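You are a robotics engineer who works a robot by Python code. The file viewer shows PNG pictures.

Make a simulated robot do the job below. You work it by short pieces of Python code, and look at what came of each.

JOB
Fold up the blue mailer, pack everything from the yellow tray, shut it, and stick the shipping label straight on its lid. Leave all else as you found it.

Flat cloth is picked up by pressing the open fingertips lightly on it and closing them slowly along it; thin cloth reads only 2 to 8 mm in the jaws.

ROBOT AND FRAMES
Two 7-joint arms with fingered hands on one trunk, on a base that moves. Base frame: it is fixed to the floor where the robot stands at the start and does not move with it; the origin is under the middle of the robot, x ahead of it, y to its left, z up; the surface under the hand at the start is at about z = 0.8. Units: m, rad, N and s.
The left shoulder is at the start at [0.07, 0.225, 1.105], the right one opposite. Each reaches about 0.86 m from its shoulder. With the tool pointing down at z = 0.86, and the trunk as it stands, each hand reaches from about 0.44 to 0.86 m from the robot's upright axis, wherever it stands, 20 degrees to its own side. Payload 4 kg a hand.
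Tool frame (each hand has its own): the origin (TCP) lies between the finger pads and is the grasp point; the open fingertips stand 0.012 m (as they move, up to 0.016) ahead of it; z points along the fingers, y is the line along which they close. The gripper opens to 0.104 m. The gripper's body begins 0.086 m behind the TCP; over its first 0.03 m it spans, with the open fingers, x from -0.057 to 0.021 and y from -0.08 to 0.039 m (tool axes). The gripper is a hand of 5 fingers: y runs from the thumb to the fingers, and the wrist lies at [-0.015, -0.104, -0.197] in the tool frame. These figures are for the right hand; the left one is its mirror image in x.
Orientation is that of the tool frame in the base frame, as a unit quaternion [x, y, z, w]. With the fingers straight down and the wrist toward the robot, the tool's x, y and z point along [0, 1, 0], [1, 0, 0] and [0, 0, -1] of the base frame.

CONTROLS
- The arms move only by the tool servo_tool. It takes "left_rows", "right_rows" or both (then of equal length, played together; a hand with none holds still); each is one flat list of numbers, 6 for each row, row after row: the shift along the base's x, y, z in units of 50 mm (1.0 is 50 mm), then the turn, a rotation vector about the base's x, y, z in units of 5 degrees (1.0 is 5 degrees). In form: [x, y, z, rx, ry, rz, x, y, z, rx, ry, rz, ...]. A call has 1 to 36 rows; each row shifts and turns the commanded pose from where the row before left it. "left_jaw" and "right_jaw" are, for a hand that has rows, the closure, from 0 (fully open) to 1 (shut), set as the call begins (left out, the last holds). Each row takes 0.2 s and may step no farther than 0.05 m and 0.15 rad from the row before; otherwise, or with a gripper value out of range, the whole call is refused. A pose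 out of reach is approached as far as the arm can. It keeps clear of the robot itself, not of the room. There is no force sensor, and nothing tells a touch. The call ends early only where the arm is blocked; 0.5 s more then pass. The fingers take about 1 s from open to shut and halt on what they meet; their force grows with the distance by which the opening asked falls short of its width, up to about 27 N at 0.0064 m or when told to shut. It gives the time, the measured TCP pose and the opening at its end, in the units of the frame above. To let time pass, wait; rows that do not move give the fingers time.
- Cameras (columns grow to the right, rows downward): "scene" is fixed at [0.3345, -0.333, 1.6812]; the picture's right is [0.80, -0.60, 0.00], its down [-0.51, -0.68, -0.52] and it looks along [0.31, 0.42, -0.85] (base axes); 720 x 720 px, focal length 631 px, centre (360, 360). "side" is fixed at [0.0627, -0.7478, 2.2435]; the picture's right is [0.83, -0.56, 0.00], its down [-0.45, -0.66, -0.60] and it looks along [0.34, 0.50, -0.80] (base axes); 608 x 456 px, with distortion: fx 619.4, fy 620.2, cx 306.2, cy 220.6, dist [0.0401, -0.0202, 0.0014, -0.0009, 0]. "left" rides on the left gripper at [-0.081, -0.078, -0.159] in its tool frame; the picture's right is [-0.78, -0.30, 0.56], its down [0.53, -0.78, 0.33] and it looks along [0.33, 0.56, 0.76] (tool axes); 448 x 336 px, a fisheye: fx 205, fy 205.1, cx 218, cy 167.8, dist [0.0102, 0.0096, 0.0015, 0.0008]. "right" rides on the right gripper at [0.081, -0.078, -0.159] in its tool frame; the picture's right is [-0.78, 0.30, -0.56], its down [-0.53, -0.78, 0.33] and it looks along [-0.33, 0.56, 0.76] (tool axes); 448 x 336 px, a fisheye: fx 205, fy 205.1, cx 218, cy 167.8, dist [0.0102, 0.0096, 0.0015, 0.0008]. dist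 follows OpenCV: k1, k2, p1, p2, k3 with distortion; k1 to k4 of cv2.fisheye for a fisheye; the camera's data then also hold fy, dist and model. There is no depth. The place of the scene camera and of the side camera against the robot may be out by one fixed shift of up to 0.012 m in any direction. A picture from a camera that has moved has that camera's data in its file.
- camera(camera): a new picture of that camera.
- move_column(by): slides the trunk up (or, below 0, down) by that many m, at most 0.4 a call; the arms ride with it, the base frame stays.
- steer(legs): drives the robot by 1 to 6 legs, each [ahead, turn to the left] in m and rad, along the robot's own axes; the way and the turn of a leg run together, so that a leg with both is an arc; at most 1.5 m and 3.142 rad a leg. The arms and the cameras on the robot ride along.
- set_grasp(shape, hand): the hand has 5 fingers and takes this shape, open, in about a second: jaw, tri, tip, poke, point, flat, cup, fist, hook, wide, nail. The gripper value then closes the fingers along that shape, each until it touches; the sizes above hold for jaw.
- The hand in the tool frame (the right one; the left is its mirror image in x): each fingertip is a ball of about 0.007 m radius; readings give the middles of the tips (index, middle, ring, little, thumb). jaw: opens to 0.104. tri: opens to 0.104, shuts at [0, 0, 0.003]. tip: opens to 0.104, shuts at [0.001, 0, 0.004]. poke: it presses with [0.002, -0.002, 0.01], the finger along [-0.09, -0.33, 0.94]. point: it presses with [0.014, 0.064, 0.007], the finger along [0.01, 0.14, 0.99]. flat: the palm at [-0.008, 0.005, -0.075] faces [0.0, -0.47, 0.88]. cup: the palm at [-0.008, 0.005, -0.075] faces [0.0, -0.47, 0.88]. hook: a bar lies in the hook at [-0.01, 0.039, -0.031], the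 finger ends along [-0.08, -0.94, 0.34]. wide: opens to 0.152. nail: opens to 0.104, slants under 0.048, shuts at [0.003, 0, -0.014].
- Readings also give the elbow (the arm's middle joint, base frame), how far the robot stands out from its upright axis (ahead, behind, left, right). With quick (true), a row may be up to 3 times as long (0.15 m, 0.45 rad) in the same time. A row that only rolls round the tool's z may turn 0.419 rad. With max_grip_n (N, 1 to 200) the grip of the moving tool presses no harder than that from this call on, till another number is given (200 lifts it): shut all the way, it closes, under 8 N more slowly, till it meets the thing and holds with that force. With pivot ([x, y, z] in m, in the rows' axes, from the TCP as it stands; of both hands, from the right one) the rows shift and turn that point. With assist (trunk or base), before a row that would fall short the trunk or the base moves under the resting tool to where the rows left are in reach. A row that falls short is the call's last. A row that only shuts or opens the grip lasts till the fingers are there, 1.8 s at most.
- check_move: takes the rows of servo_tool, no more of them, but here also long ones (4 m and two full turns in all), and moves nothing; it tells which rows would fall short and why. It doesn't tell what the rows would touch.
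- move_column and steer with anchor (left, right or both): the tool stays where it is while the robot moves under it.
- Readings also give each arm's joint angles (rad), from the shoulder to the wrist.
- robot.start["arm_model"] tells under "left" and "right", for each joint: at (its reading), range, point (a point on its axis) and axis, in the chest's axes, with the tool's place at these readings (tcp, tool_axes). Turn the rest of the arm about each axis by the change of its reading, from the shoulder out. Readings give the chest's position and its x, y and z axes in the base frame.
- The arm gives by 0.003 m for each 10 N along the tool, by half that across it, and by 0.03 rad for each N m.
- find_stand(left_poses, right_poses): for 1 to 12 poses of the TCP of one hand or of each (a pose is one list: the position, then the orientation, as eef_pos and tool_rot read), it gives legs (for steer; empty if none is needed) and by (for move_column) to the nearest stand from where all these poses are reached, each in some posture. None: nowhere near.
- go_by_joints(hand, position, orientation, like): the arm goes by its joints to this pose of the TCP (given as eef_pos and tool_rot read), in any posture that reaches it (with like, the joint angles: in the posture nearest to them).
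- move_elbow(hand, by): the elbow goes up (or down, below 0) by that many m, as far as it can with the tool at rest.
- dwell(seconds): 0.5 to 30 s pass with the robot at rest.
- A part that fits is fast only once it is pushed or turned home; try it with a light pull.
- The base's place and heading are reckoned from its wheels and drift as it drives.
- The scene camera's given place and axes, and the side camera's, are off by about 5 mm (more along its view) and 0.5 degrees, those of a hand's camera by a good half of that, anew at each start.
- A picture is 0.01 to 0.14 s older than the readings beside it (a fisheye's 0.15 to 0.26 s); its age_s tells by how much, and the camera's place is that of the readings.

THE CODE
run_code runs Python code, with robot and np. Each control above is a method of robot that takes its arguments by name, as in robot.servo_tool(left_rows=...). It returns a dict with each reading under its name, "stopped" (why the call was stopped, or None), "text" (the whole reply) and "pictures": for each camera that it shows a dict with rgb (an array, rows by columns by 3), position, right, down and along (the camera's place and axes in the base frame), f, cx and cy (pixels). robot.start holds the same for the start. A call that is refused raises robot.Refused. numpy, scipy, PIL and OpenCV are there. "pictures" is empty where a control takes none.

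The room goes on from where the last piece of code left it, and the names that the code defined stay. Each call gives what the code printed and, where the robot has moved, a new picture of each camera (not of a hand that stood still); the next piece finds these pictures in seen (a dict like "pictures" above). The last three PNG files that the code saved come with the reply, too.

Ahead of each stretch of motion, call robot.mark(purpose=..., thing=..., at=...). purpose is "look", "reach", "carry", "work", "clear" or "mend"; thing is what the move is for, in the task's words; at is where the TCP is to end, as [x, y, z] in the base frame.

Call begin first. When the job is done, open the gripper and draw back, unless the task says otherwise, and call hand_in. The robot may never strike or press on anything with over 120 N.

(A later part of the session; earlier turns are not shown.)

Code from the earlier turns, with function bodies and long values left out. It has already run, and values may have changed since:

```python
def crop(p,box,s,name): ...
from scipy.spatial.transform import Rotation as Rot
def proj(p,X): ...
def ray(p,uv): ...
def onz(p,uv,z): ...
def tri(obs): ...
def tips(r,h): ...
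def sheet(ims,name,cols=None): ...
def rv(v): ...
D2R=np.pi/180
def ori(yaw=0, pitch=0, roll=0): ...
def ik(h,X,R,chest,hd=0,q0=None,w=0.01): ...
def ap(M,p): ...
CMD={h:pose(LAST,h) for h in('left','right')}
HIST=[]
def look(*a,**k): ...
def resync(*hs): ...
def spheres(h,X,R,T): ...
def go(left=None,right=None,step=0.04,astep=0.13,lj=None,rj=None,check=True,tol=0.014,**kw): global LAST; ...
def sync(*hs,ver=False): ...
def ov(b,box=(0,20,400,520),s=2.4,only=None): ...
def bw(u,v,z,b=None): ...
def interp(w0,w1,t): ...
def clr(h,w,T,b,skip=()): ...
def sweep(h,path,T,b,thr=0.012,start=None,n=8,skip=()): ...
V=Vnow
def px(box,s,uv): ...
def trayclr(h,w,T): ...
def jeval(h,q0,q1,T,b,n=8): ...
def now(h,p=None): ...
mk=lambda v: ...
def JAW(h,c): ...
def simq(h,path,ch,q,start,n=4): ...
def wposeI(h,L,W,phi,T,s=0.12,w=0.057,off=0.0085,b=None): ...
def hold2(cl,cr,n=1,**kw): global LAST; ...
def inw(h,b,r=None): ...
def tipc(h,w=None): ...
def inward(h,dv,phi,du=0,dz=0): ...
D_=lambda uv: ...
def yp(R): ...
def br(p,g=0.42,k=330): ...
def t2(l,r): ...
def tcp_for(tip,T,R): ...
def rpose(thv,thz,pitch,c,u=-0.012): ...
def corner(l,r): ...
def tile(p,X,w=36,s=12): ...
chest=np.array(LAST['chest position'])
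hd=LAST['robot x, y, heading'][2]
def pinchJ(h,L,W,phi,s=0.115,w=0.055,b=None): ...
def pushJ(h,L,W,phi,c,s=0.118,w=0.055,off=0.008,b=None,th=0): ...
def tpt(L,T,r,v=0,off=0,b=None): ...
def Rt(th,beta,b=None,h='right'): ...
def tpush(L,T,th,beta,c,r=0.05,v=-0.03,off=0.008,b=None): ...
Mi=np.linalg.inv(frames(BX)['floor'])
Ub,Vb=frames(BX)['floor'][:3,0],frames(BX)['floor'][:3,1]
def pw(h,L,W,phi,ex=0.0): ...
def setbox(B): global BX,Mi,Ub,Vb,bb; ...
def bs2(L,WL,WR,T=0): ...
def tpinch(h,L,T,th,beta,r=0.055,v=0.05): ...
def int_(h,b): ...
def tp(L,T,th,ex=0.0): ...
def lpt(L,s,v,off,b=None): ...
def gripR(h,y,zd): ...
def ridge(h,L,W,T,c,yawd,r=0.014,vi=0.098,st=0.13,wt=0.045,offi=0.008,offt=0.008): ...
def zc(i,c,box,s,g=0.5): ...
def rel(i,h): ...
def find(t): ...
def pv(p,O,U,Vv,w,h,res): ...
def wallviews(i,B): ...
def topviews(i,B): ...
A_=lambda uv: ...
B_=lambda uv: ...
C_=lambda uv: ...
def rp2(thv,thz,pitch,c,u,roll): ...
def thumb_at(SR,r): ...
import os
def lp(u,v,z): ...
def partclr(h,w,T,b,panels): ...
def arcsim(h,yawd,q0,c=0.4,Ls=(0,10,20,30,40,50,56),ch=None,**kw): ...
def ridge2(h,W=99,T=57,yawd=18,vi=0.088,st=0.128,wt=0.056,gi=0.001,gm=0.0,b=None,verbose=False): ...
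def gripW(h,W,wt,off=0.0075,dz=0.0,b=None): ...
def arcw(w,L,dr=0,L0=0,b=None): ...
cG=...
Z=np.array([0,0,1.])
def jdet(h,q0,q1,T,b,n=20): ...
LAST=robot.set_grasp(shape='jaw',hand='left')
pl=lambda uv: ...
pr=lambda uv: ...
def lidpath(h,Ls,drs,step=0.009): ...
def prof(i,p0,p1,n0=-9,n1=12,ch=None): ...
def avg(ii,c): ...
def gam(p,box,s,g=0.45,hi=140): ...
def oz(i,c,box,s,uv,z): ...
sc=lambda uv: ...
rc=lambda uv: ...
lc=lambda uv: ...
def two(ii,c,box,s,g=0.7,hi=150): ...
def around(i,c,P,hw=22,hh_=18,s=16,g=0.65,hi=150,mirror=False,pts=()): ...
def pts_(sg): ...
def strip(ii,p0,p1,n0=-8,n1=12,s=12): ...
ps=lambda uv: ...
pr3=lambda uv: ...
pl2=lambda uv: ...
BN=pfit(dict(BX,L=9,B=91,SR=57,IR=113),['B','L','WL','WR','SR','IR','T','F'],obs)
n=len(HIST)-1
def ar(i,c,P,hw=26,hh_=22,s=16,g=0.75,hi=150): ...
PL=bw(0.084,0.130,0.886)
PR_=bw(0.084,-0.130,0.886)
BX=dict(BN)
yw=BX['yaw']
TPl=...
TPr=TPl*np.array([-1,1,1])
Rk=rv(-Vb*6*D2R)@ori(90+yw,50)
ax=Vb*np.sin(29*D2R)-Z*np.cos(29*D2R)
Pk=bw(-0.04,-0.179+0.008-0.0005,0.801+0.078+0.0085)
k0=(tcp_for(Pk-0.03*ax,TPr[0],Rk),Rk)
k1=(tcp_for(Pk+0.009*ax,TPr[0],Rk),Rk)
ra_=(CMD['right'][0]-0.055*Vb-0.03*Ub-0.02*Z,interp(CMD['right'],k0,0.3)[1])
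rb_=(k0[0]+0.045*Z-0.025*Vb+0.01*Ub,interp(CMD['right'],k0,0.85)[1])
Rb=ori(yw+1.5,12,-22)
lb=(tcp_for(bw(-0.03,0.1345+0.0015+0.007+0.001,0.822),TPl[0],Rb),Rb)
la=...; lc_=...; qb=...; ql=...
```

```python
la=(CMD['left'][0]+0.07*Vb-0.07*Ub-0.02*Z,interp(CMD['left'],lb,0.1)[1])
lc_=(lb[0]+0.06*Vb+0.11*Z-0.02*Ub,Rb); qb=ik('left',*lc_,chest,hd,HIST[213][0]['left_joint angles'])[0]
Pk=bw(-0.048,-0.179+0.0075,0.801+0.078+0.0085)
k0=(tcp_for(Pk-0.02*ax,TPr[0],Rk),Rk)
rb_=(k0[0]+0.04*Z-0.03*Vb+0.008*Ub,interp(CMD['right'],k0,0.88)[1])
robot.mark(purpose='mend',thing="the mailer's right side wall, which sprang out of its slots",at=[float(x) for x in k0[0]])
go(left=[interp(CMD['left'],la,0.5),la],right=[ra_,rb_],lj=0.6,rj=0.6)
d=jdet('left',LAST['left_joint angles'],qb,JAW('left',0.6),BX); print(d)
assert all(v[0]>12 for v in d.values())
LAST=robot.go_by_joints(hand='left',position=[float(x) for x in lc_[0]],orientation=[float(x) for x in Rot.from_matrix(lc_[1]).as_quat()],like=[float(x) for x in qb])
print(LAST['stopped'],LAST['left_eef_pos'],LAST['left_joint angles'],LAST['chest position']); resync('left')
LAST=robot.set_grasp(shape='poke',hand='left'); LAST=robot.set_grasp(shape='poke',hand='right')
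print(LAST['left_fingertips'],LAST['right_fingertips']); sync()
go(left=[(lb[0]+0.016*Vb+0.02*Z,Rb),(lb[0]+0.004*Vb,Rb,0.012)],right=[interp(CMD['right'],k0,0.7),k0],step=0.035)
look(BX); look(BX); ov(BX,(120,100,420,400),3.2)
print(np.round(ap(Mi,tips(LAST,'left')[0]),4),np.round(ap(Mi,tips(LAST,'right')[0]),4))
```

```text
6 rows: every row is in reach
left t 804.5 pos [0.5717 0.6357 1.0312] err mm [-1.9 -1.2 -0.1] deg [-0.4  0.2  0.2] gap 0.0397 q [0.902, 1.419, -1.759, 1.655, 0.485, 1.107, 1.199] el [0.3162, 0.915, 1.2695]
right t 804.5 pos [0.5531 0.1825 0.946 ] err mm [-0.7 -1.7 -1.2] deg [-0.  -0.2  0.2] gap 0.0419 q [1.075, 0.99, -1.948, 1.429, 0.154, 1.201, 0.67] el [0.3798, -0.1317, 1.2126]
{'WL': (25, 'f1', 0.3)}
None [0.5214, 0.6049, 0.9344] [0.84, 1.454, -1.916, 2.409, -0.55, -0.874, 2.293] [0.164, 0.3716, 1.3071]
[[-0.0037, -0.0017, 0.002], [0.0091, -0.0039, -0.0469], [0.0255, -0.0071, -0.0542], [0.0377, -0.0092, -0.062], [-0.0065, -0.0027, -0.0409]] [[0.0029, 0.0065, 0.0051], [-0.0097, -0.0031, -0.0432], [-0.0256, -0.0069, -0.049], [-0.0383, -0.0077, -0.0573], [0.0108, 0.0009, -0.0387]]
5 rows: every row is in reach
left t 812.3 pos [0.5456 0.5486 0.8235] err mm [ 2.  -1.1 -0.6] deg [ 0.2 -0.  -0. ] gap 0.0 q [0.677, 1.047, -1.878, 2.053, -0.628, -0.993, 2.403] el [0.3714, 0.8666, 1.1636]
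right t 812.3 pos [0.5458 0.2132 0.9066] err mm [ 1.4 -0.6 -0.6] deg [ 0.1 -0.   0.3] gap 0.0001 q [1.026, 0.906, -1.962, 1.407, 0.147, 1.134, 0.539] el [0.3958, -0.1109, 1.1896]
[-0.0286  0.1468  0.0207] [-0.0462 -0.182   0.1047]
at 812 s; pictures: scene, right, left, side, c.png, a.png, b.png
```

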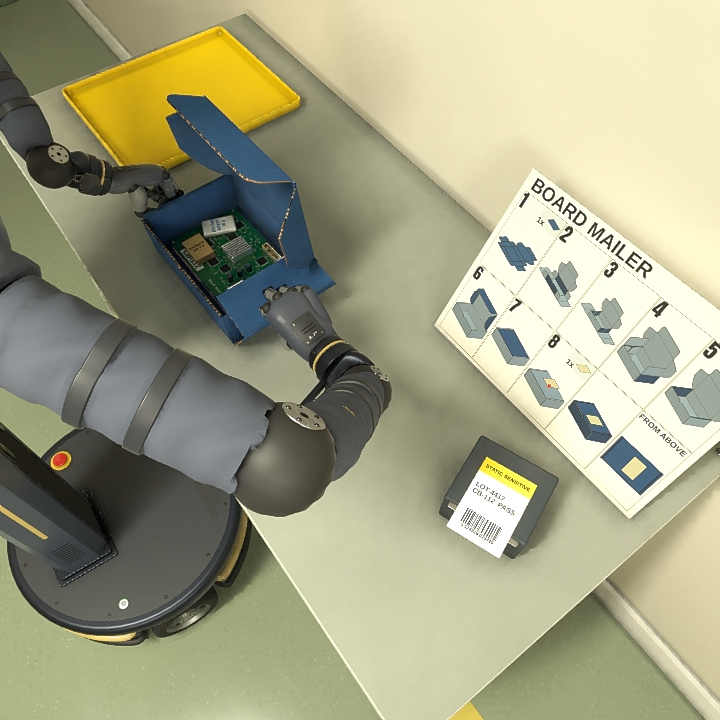

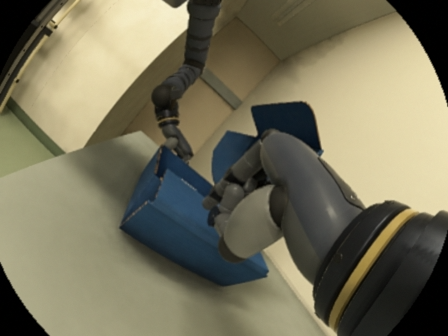

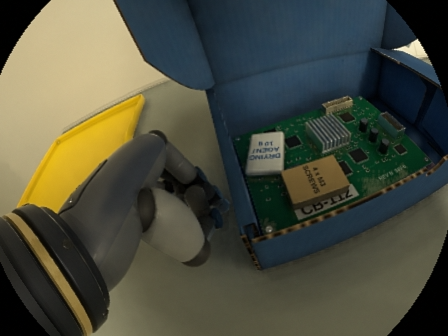

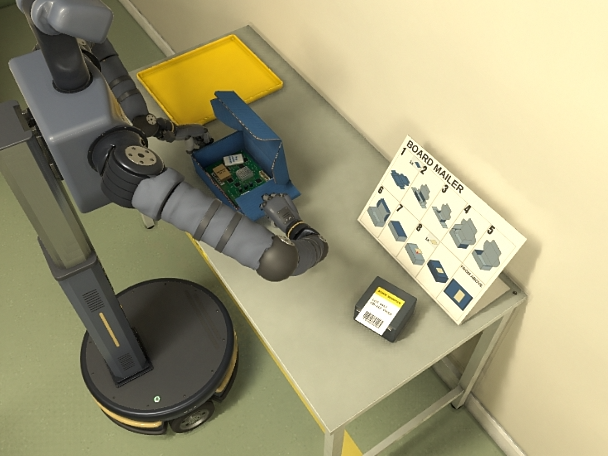

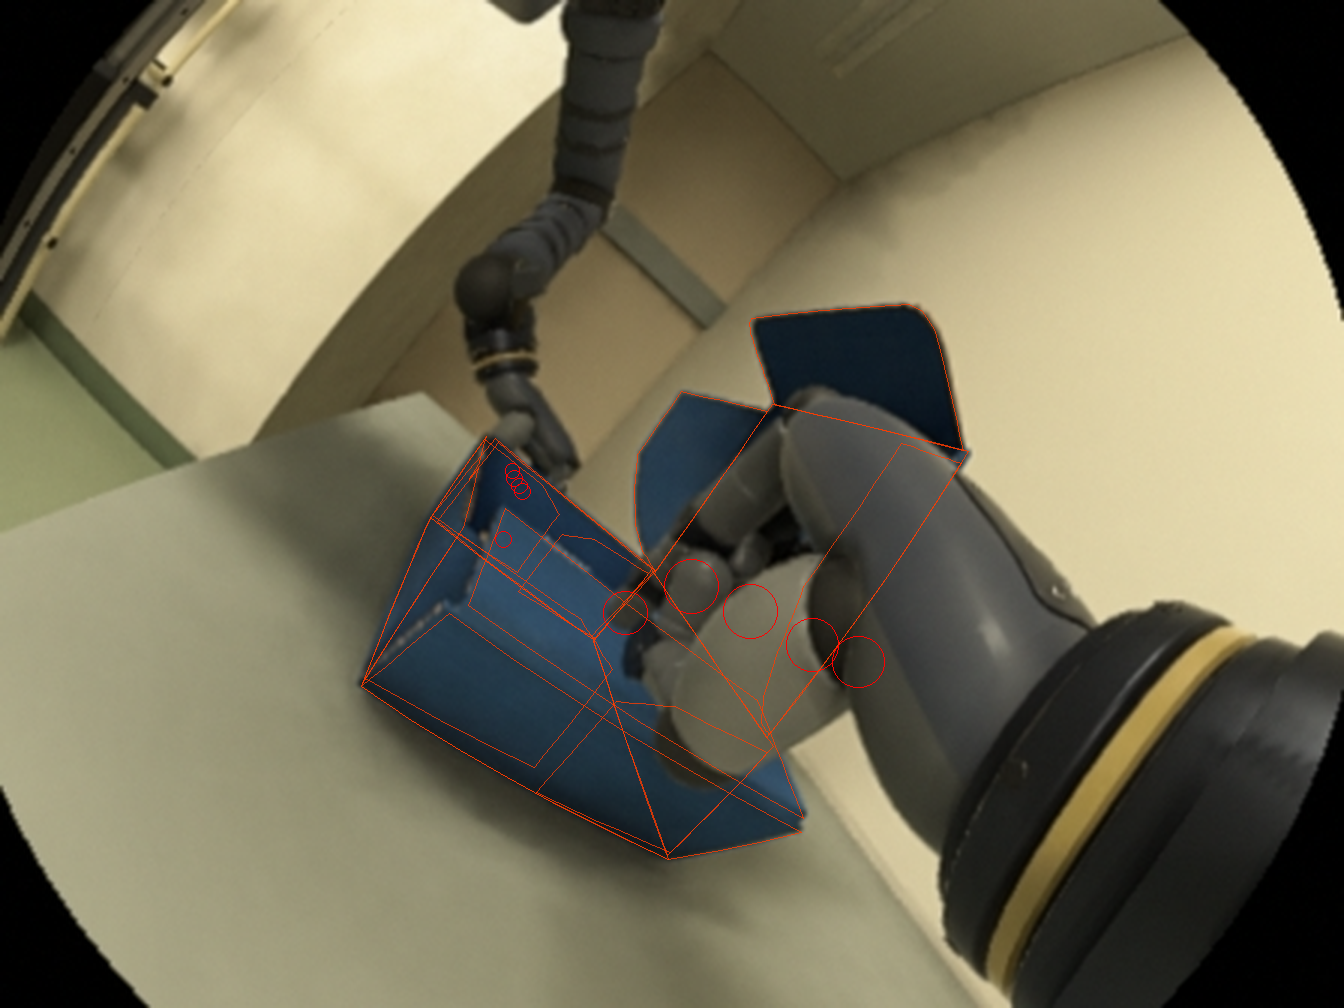

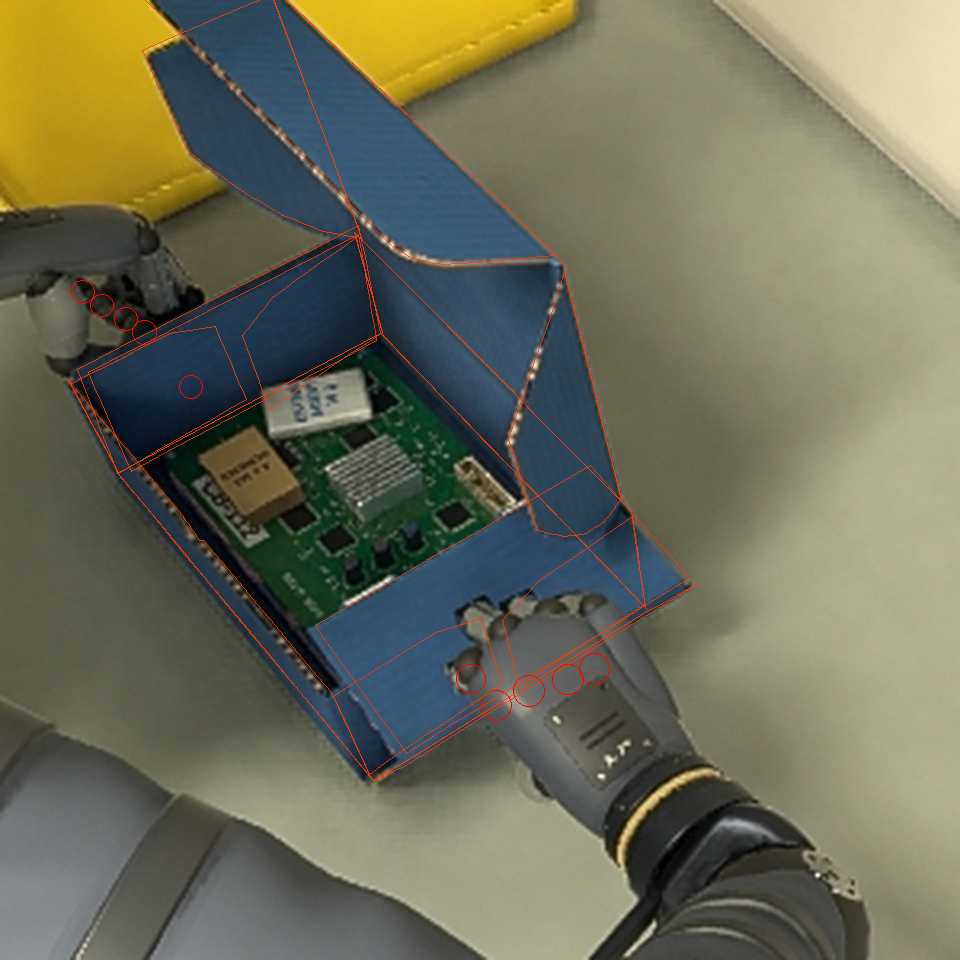

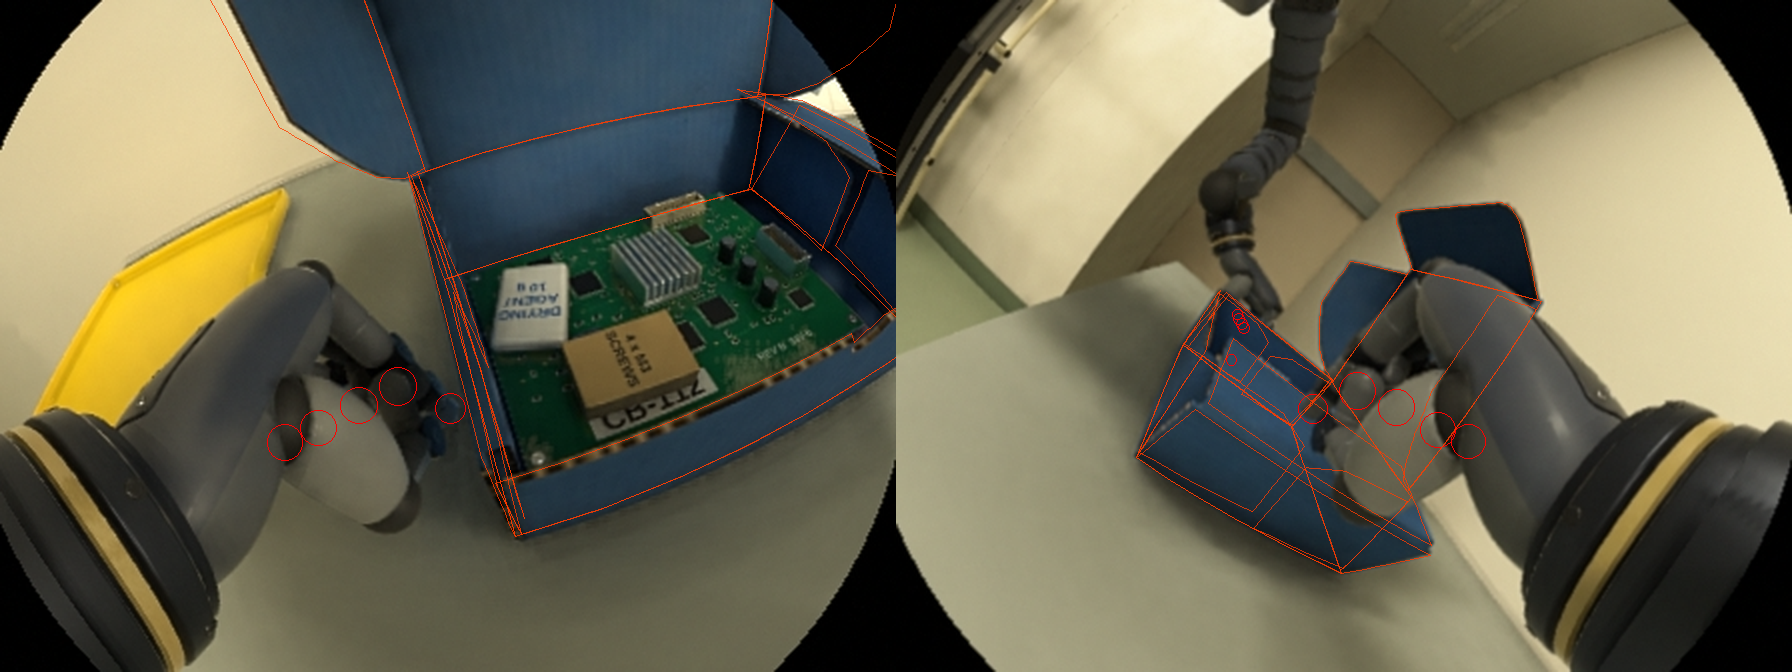

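```python
n=len(HIST)-1
gam(avg([n-1,n],'left'),(225,170,295,280),11,0.65,130).save('a.png')
gam(avg([n-1,n],'left'),(360,35,448,175),9,0.55,110).save('b.png')
gam(avg([n-1,n],'right'),(110,160,230,260),10,0.7,150).save('c.png')
print(np.round(ap(Mi,V['left']['position']),3),np.round(ap(Mi,V['right']['position']),3))
```

```text
[-0.136  0.125  0.177] [-0.125 -0.359  0.142]
at 812 s; pictures: a.png, b.png, c.png
```

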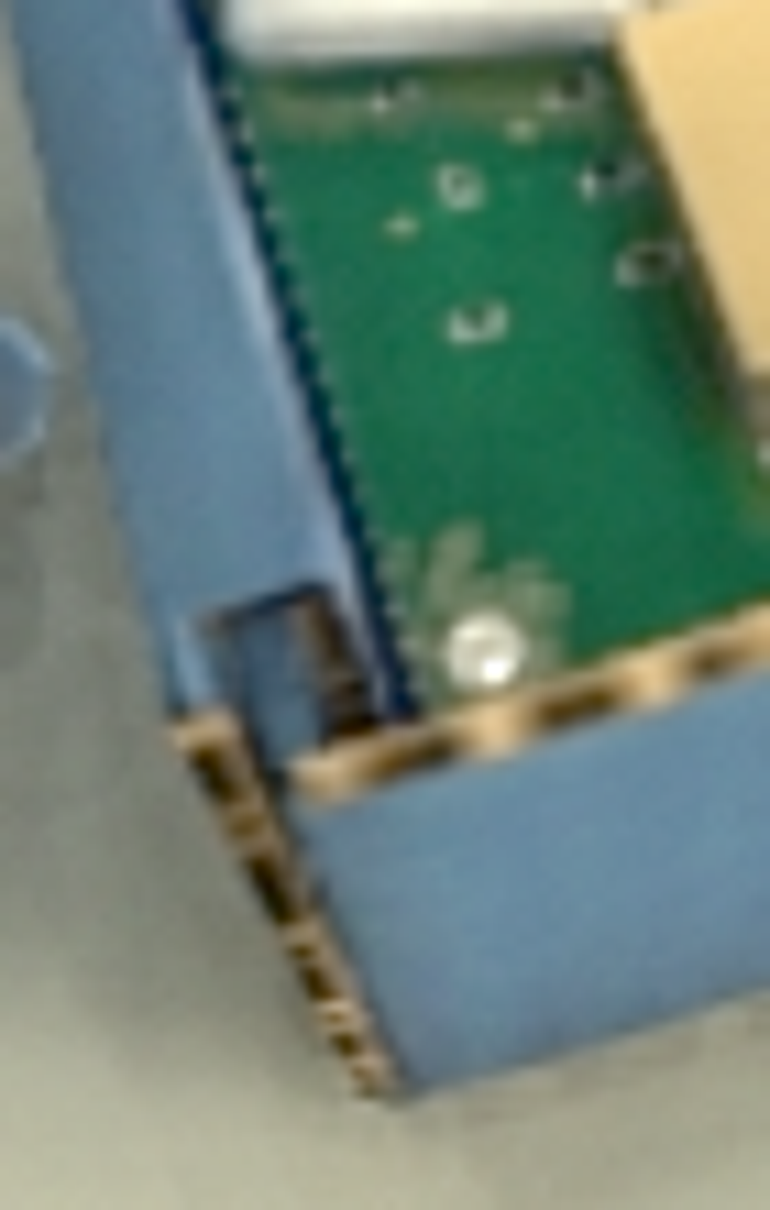

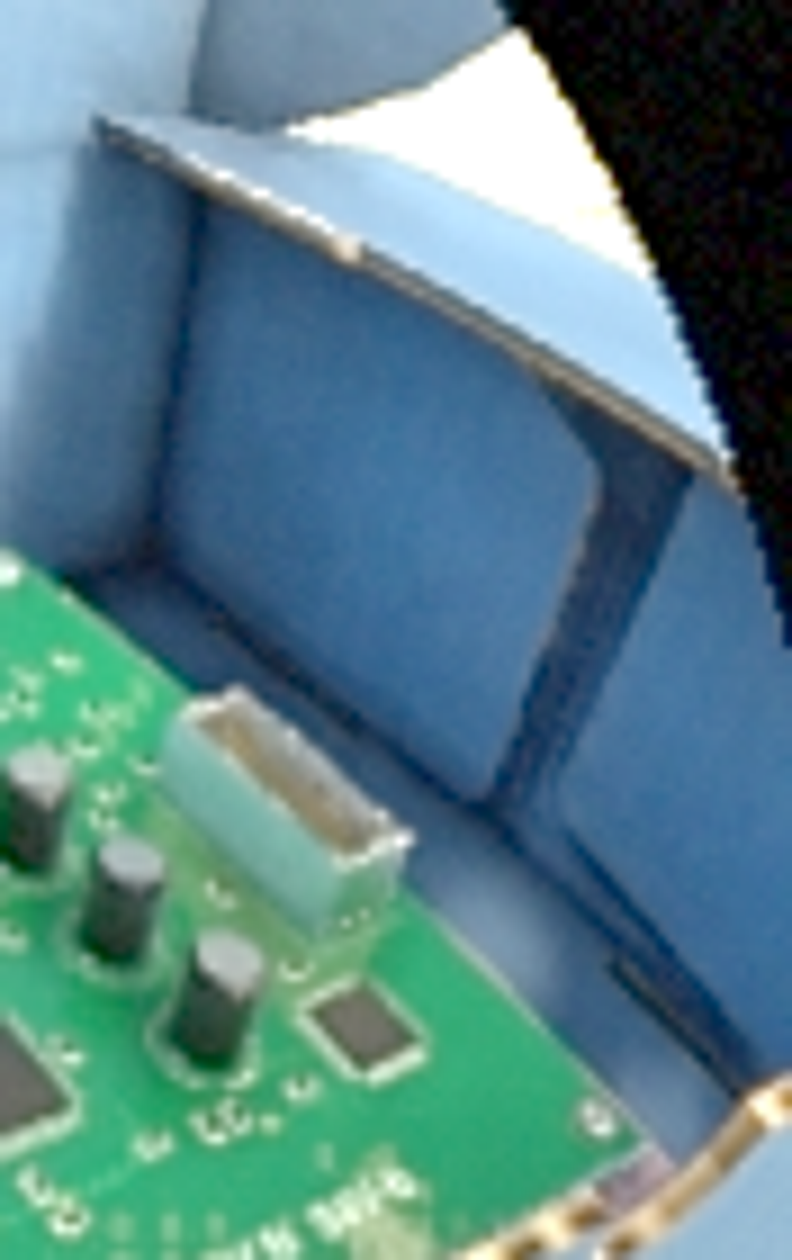

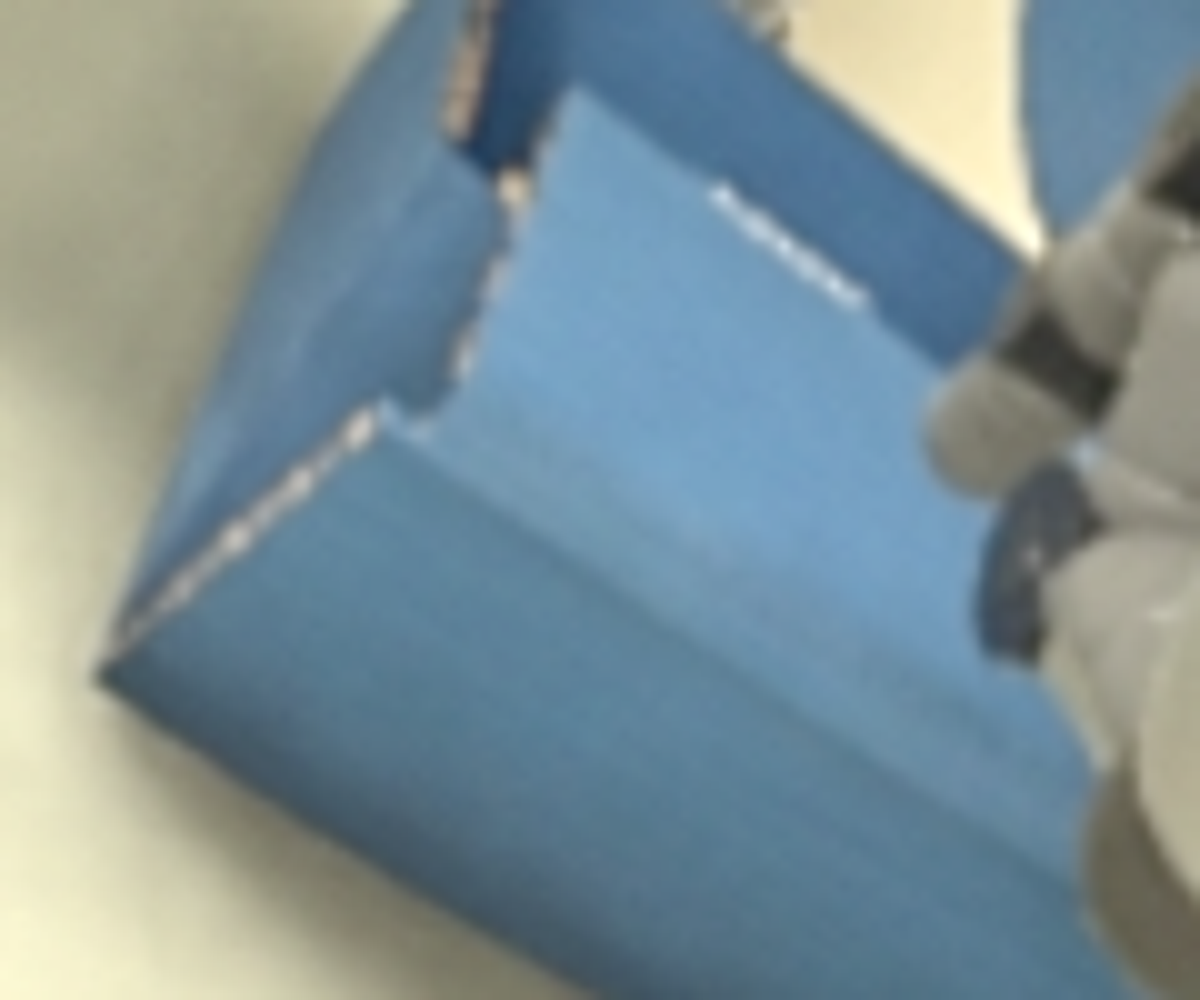

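```python
A=lambda uv,z:np.round(ap(Mi,onz(V['left'],px((225,170),11,uv),z)),4)
print('outer top',A((168,715),0.886),A((100,400),0.886),'outer bottom',A((362,1095),0.7995),'outer wall inner face top',A((228,712),0.886))
print('inner top corner',A((322,582),0.889),A((322,582),0.887),'inner wall outer face top',A((292,590),0.886),'foot',A((385,680),0.803),A((280,330),0.803),'board edge',A((412,680),0.819),A((305,330),0.819))
B_=lambda uv,z:np.round(ap(Mi,onz(V['left'],px((360,35),9,uv),z)),4)
print('slot',B_((615,962),0.802),B_((735,1095),0.802),'slot2',B_((220,625),0.802),B_((355,728),0.802),'floor edge',B_((560,890),0.802),'ear foot',B_((400,745),0.803),B_((160,545),0.803),'board',B_((640,1140),0.819),B_((10,552),0.819))
rc=lambda uv:(V['right'],px((110,160),10,uv))
crop(V['scene'],(222,305,262,350),22,'a.png')
def onu(p,uv,u):
    d=Mi[:3,:3]@ray(p,uv); o=ap(Mi,p['position']); return np.round(o+d*(u-o[0])/d[0],4)
for nm,uv,u in(('outer bottom',(98,678),-0.0905),('outer top',(378,428),-0.0905),('strip start',(425,440),-0.086),('inner crease',(462,385),-0.086),('free corner',(577,88),-0.0845)):
    print(nm,onu(*rc(uv),u))
for f in('b.png','c.png'): os.remove(f)
```

```text
outer top [-0.0931  0.134   0.085 ] [-0.0758  0.1335  0.085 ] outer bottom [-0.0903  0.1345 -0.0015] outer wall inner face top [-0.0938  0.1314  0.085 ]
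inner top corner [-0.0905  0.1257  0.088 ] [-0.0894  0.1257  0.086 ] inner wall outer face top [-0.0889  0.1272  0.085 ] foot [-0.0572  0.1235  0.002 ] [-0.0202  0.1232  0.002 ] board edge [-0.0651  0.1217  0.018 ] [-0.0316  0.1214  0.018 ]
slot [-0.0339 -0.1277  0.001 ] [-0.0617 -0.1257  0.001 ] slot2 [ 0.0591 -0.1256  0.001 ] [ 0.0262 -0.1273  0.001 ] floor edge [-0.0185 -0.1316  0.001 ] ear foot [ 0.0186 -0.1307  0.002 ] [ 0.0832 -0.1332  0.002 ] board [-0.0677 -0.0798  0.018 ] [ 0.0715 -0.0814  0.018 ]
outer bottom [-0.0905 -0.1301 -0.0019]
outer top [-0.0905 -0.1734  0.0671]
strip start [-0.086  -0.1727  0.0687]
inner crease [-0.086  -0.1696  0.0745]
free corner [-0.0845 -0.0958  0.0907]
at 812 s; pictures: a.png
```

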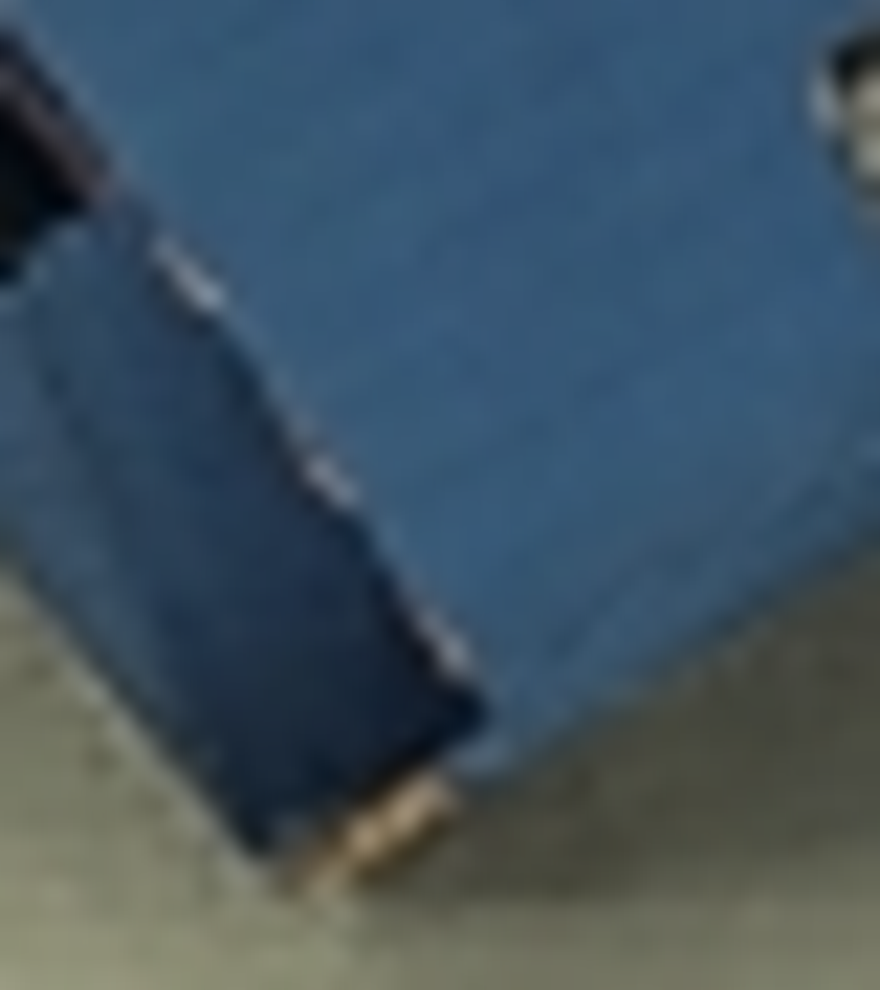

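```python
sc=lambda uv:(V['scene'],px((222,305),22,uv))
for nm,o in(('outer top',[sc((455,797)),rc((378,428))]),('inner crease',[sc((485,705)),rc((462,385))]),('bottom',[sc((285,890)),rc((98,678))])):
    X,e=tri(o); print(nm,np.round(ap(Mi,X),4),np.round(e,1).tolist())
Xn,Rn=now('right'); TRn=np.array(LAST['right_fingertips']); print(np.round(ap(Mi,Xn+Rn@TRn[0]),4),TRn[0],np.round(ap(Mi,CMD['right'][0]+CMD['right'][1]@TRn[0]),4))
print(proj(V['right'],Xn+Rn@TRn[0]),px((110,160),10,(985,440)))
Xl,Rl=now('left'); TLn=np.array(LAST['left_fingertips']); print(np.round(ap(Mi,Xl+Rl@TLn[0]),4))
```

```text
outer top [-0.0938 -0.1808  0.0699] [[1.1, -0.7], [-1.8, -1.1]]
inner crease [-0.0902 -0.1814  0.0786] [[1.0, -0.6], [-1.7, -1.0]]
bottom [-0.0926 -0.1357  0.0013] [[0.6, -0.5], [-1.0, -0.4]]
[-0.0466 -0.1818  0.1067] [0.002  0.0012 0.0025] [-0.0475 -0.1813  0.1053]
[208.9401 201.9933] (208.0, 203.5)
[-0.03    0.1482  0.0209]
at 812 s; pictures: none, as the robot has not moved
```

```python
Xk,Rk_=CMD['right']; Xl,Rl=CMD['left']
wl=(Xl-0.004*Vb,Rl)
robot.mark(purpose='mend',thing="top crease of the mailer's right side wall (crease it harder)",at=[float(x) for x in Xk+0.036*ax])
go(right=[(Xk+0.018*ax,Rk_,0.01),(Xk+0.036*ax,Rk_,0.004)],left=[wl,wl],check=False,tol=0.03)
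def st2():
    look(BX); look(BX); n=len(HIST)-1
    for h in('right','left'):
        Xn,Rn=now(h); T=np.array(LAST[h+'_fingertips'])
        print(h,'tip',np.round(ap(Mi,Xn+Rn@T[0]),4),T[0],'defl',np.round(Mi[:3,:3]@(Xn-CMD[h][0])*1e3,1))
    gam(avg([n-1,n],'right'),(110,140,240,260),8,0.7,150).save('a.png'); crop(V['scene'],(205,280,295,355),11,'b.png'); gam(avg([n-1,n],'left'),(200,35,448,285),4,0.6,120).save('c.png')
st2()
```

```text
left t 814.2 pos [0.5445 0.5457 0.8244] err mm [ 0.7 -0.   0.3] deg [ 0.3 -0.3 -0.2] gap 0.0 q [0.674, 1.038, -1.876, 2.056, -0.623, -1.004, 2.396] el [0.3684, 0.8602, 1.164]
right t 814.2 pos [0.5443 0.226  0.8851] err mm [ 0.7 -5.2  9.4] deg [ 0.9 -0.1  0.3] gap 0.0001 q [0.963, 0.838, -1.939, 1.328, 0.162, 1.147, 0.503] el [0.3984, -0.0981, 1.1684]
right tip [-0.047  -0.1667  0.0854] [0.0025 0.0039 0.004 ] defl [ 1.2 -5.8 10.4]
left tip [-0.0309  0.1451  0.0223] [-0.0027 -0.0002  0.0031] defl [-0.4  1.2  1.1]
at 814 s; pictures: scene, right, left, side, a.png, b.png, c.png
```

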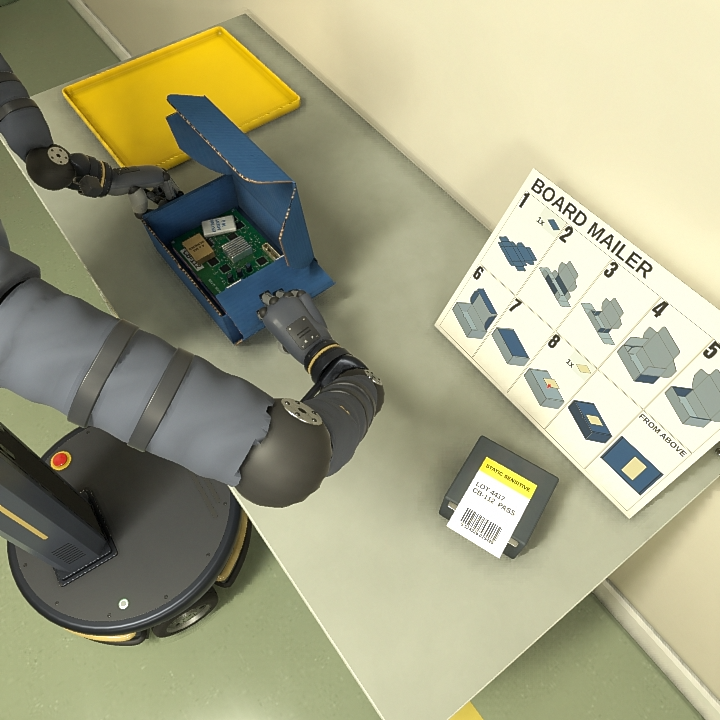

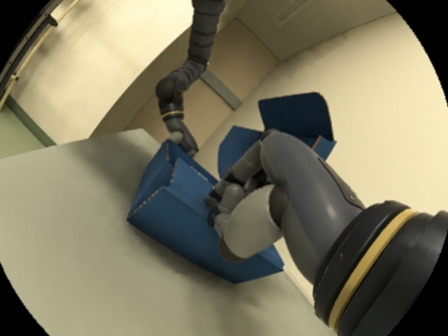

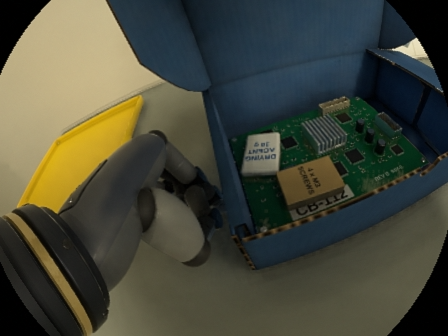

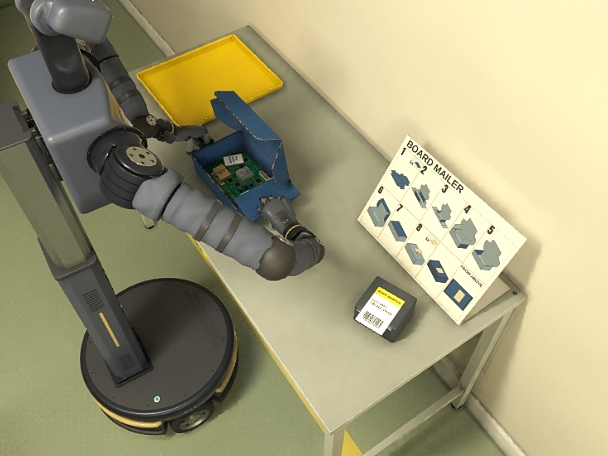

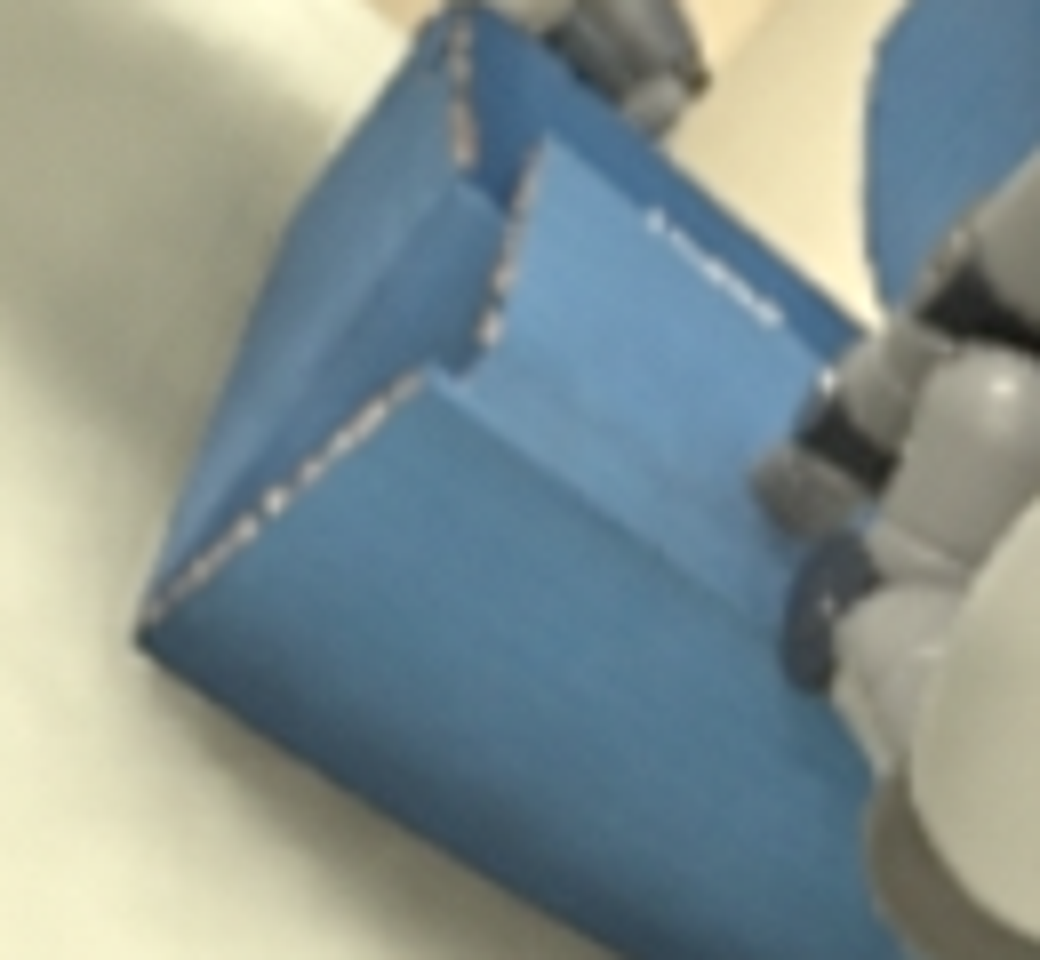

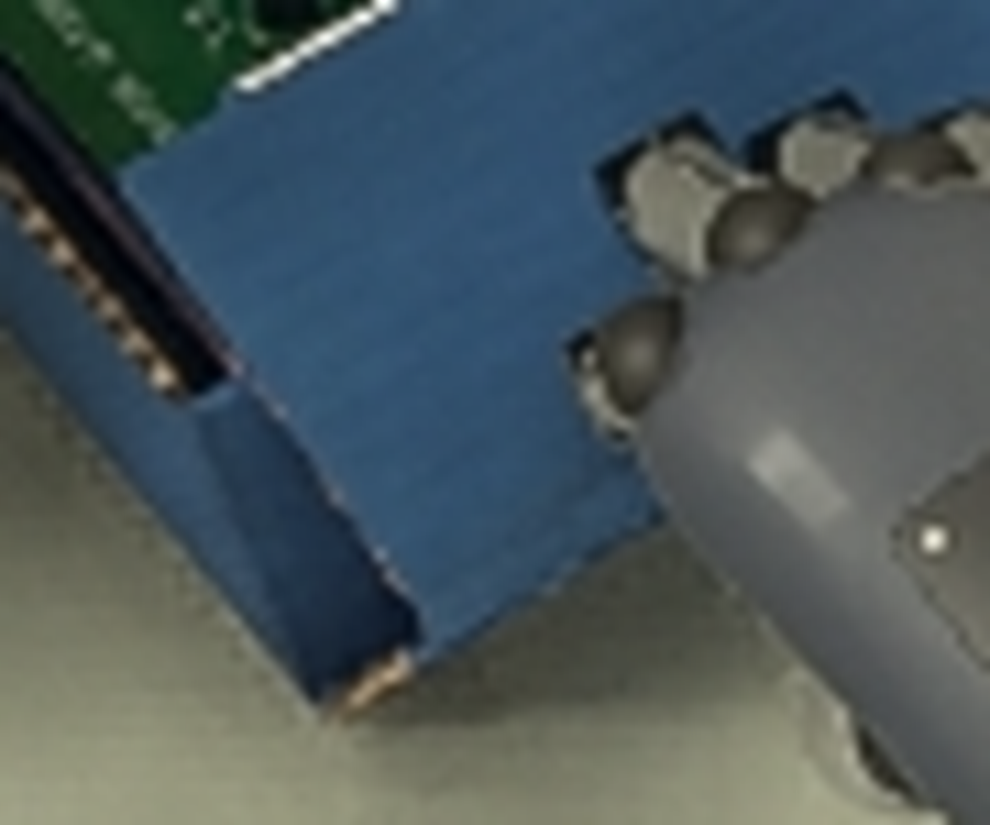

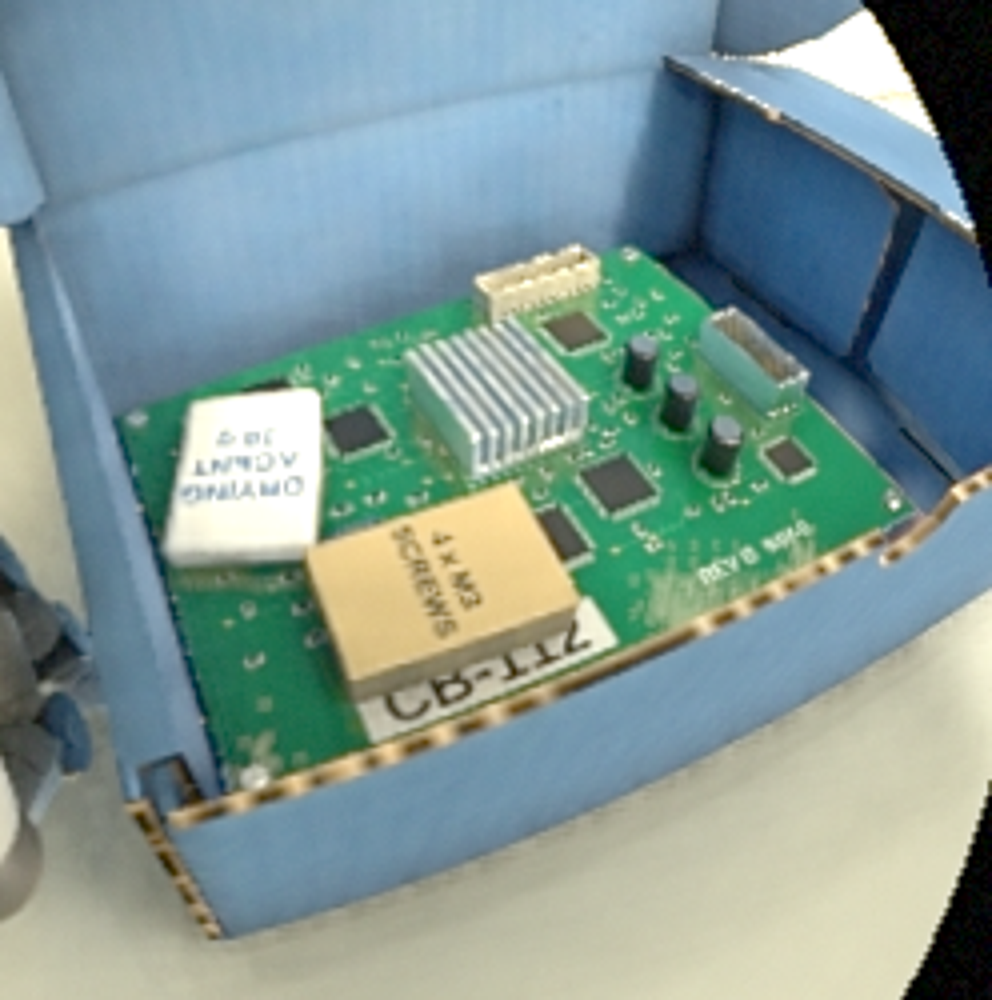

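```python
TPc=np.array(LAST['left_fingertips']); print(TPc)
Bc=dict(BX,SR=90,IR=180); Bh=dict(BX,SR=89,IR=156)
def hhv(wl,TL,wr,TR):
    Sl,Nl=spheres('left',wl[0],wl[1],TL); Sr,Nr=spheres('right',wr[0],wr[1],TR)
    D=np.linalg.norm(Sl[:,None,:3]-Sr[None,:,:3],axis=2)-Sl[:,None,3]-Sr[None,:,3]; i,j=np.unravel_index(D.argmin(),D.shape); return D[i,j],Nl[i],Nr[j]
def rp3(thv,thz,pitch,c,u,roll,yaw=0):
    R=rv(-Vb*roll*D2R)@ori(90+yw+yaw,pitch); return (tcp_for(bw(u,thv,thz),JAW('right',c)[4],R),R)
for UR in(-0.025,-0.035,-0.045,-0.06,-0.068):
    for roll in(0,4,10):
        o=[]
        for (tv,tz,p,c,b) in((-0.1445,0.842,3,0.72,Bh),(-0.143,0.833,2,0.95,Bc)):
            w=rp3(tv,tz,p,c,UR,roll); cl=clr('right',w,JAW('right',c),b); o.append({k:(round(v[0]*1e3),v[1]) for k,v in cl.items() if k in('WR','F','T') and v[0]<0.03})
        print(UR,roll,o)
```

```text
[[-0.0027 -0.0002  0.0031]
 [ 0.0091 -0.0039 -0.0469]
 [ 0.0255 -0.0071 -0.0542]
 [ 0.0377 -0.0092 -0.062 ]
 [-0.0065 -0.0027 -0.0409]]
-0.025 0 [{'WR': (-14, 'palm')}, {'WR': (-6, 'palm')}]
-0.025 4 [{'WR': (-8, 'palm')}, {'WR': (-3, 'palm')}]
-0.025 10 [{'WR': (3, 'palm')}, {'WR': (5, 'palm')}]
-0.035 0 [{'WR': (-5, 'palm')}, {'WR': (1, 'palm')}]
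-0.035 4 [{'WR': (2, 'palm')}, {'WR': (5, 'palm')}]
-0.035 10 [{'WR': (13, 'palm')}, {'F': (29, 'palm'), 'WR': (14, 'palm')}]
-0.045 0 [{'WR': (4, 'palm')}, {'WR': (9, 'palm')}]
-0.045 4 [{'F': (29, 'f0'), 'WR': (12, 'palm')}, {'F': (28, 'f0'), 'WR': (14, 'palm')}]
-0.045 10 [{'F': (24, 'f0'), 'WR': (23, 'palm')}, {'F': (21, 'palm'), 'WR': (23, 'palm')}]
-0.06 0 [{'F': (18, 'f0'), 'WR': (19, 'palm')}, {'F': (17, 'f0'), 'WR': (22, 'palm')}]
-0.06 4 [{'F': (15, 'f0'), 'WR': (26, 'palm')}, {'F': (13, 'f0'), 'WR': (28, 'palm')}]
-0.06 10 [{'F': (10, 'f0')}, {'F': (7, 'f0')}]
-0.068 0 [{'F': (10, 'f0'), 'WR': (27, 'palm')}, {'F': (9, 'f0'), 'WR': (29, 'palm')}]
-0.068 4 [{'F': (7, 'f0')}, {'F': (5, 'f0')}]
-0.068 10 [{'F': (2, 'f0')}, {'F': (0, 'f0')}]
at 814 s; pictures: none, as the robot has not moved
```

```python
import itertools
def leftbest(wr,TR,us,b,top=4):
    res=[]
    for u,ya,pi,ro in itertools.product(us,(-40,-55,-70,-85,-100,-115),(15,25,35,42),(-15,-5,5,15,25)):
        R=ori(ya,pi,ro); fa=R@np.array([0.09,-0.33,0.94]); ang=np.degrees(np.arccos(-fa[2]))
        if ang>24: continue
        w=(tcp_for(bw(u,-0.1262,0.893),TPc[0],R),R); d,a,b_=hhv(w,TPc,wr,TR)
        if d<-0.003: continue
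        cl=clr('left',w,TPc,b,skip=('SR','IR','EFR','EBR','floor','SL','IL','EFL','EBL')); k=min(cl,key=lambda k:cl[k][0])
        res.append((round(min(d,cl[k][0])*1e3,1),u,ya,pi,ro,round(ang),'%s-%s %.0f'%(a,b_,d*1e3),k,cl[k][1],round(cl[k][0]*1e3)))
    res.sort(reverse=True); return res[:top]
for UR,roll,us in((-0.04,2,(-0.076,-0.081)),(-0.035,5,(-0.076,-0.081)),(-0.064,5,(0.0,0.01,0.02)),(-0.06,10,(0.0,0.01,0.02))):
    for (tv,tz,p,c,b) in((-0.1445,0.838,3,0.72,Bh),(-0.143,0.831,2,0.95,Bc)):
        wr=rp3(tv,tz,p,c,UR,roll); print(UR,roll,c)
        for r in leftbest(wr,JAW('right',c),us,b,3): print('   ',r)
```

```text
-0.04 2 0.72
    (np.float64(-1.8), -0.081, -40, 35, 5, 19, 'f1-palm -2', 'F', 'th', 8)
    (np.float64(-2.4), -0.081, -40, 42, -5, 23, 'f2-palm -2', 'F', 'th', 4)
-0.04 2 0.95
    (np.float64(4.5), -0.081, -40, 35, 5, 19, 'f1-palm 4', 'F', 'th', 8)
    (np.float64(4.2), -0.081, -40, 42, -5, 23, 'f1-palm 6', 'F', 'th', 4)
    (np.float64(3.7), -0.081, -55, 35, 5, 19, 'f1-palm 4', 'F', 'th', 8)
-0.035 5 0.72
    (np.float64(-1.3), -0.081, -40, 42, -5, 23, 'f2-palm -1', 'F', 'th', 4)
    (np.float64(-1.3), -0.081, -40, 35, 5, 19, 'f1-palm -1', 'F', 'th', 8)
-0.035 5 0.95
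    (np.float64(5.1), -0.081, -40, 35, 5, 19, 'f1-palm 5', 'F', 'th', 8)
    (np.float64(4.4), -0.081, -55, 35, 5, 19, 'f1-palm 4', 'F', 'th', 8)
    (np.float64(4.2), -0.081, -40, 42, -5, 23, 'f1-palm 6', 'F', 'th', 4)
-0.064 5 0.72
    (np.float64(8.2), 0.01, -85, 35, 5, 19, 'tht-palm 8', 'L', 'palm', 10)
    (np.float64(7.0), 0.01, -70, 35, -5, 16, 'tht-palm 7', 'L', 'palm', 7)
    (np.float64(6.8), 0.02, -70, 35, 5, 19, 'tht-palm 11', 'WR', 'f1', 7)
-0.064 5 0.95
    (np.float64(12.0), 0.02, -55, 42, -5, 23, 'tht-palm 12', 'WR', 'f1', 14)
    (np.float64(10.5), 0.01, -70, 42, -5, 23, 'tht-palm 10', 'L', 'palm', 10)
    (np.float64(10.0), 0.01, -85, 35, 5, 19, 'f0-palm 10', 'L', 'palm', 10)
-0.06 10 0.72
    (np.float64(10.0), 0.01, -85, 35, 5, 19, 'tht-palm 11', 'L', 'palm', 10)
    (np.float64(8.7), 0.01, -70, 42, -5, 23, 'th-f3 9', 'L', 'palm', 10)
    (np.float64(7.7), 0.0, -85, 42, -5, 23, 'tht-palm 8', 'L', 'palm', 9)
-0.06 10 0.95
    (np.float64(14.1), 0.02, -55, 42, -5, 23, 'tht-palm 14', 'WR', 'f1', 14)
    (np.float64(10.5), 0.01, -70, 42, -5, 23, 'tht-palm 13', 'L', 'palm', 10)
    (np.float64(10.0), 0.01, -85, 35, 5, 19, 'f0-palm 13', 'L', 'palm', 10)
at 814 s; pictures: none, as the robot has not moved
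```

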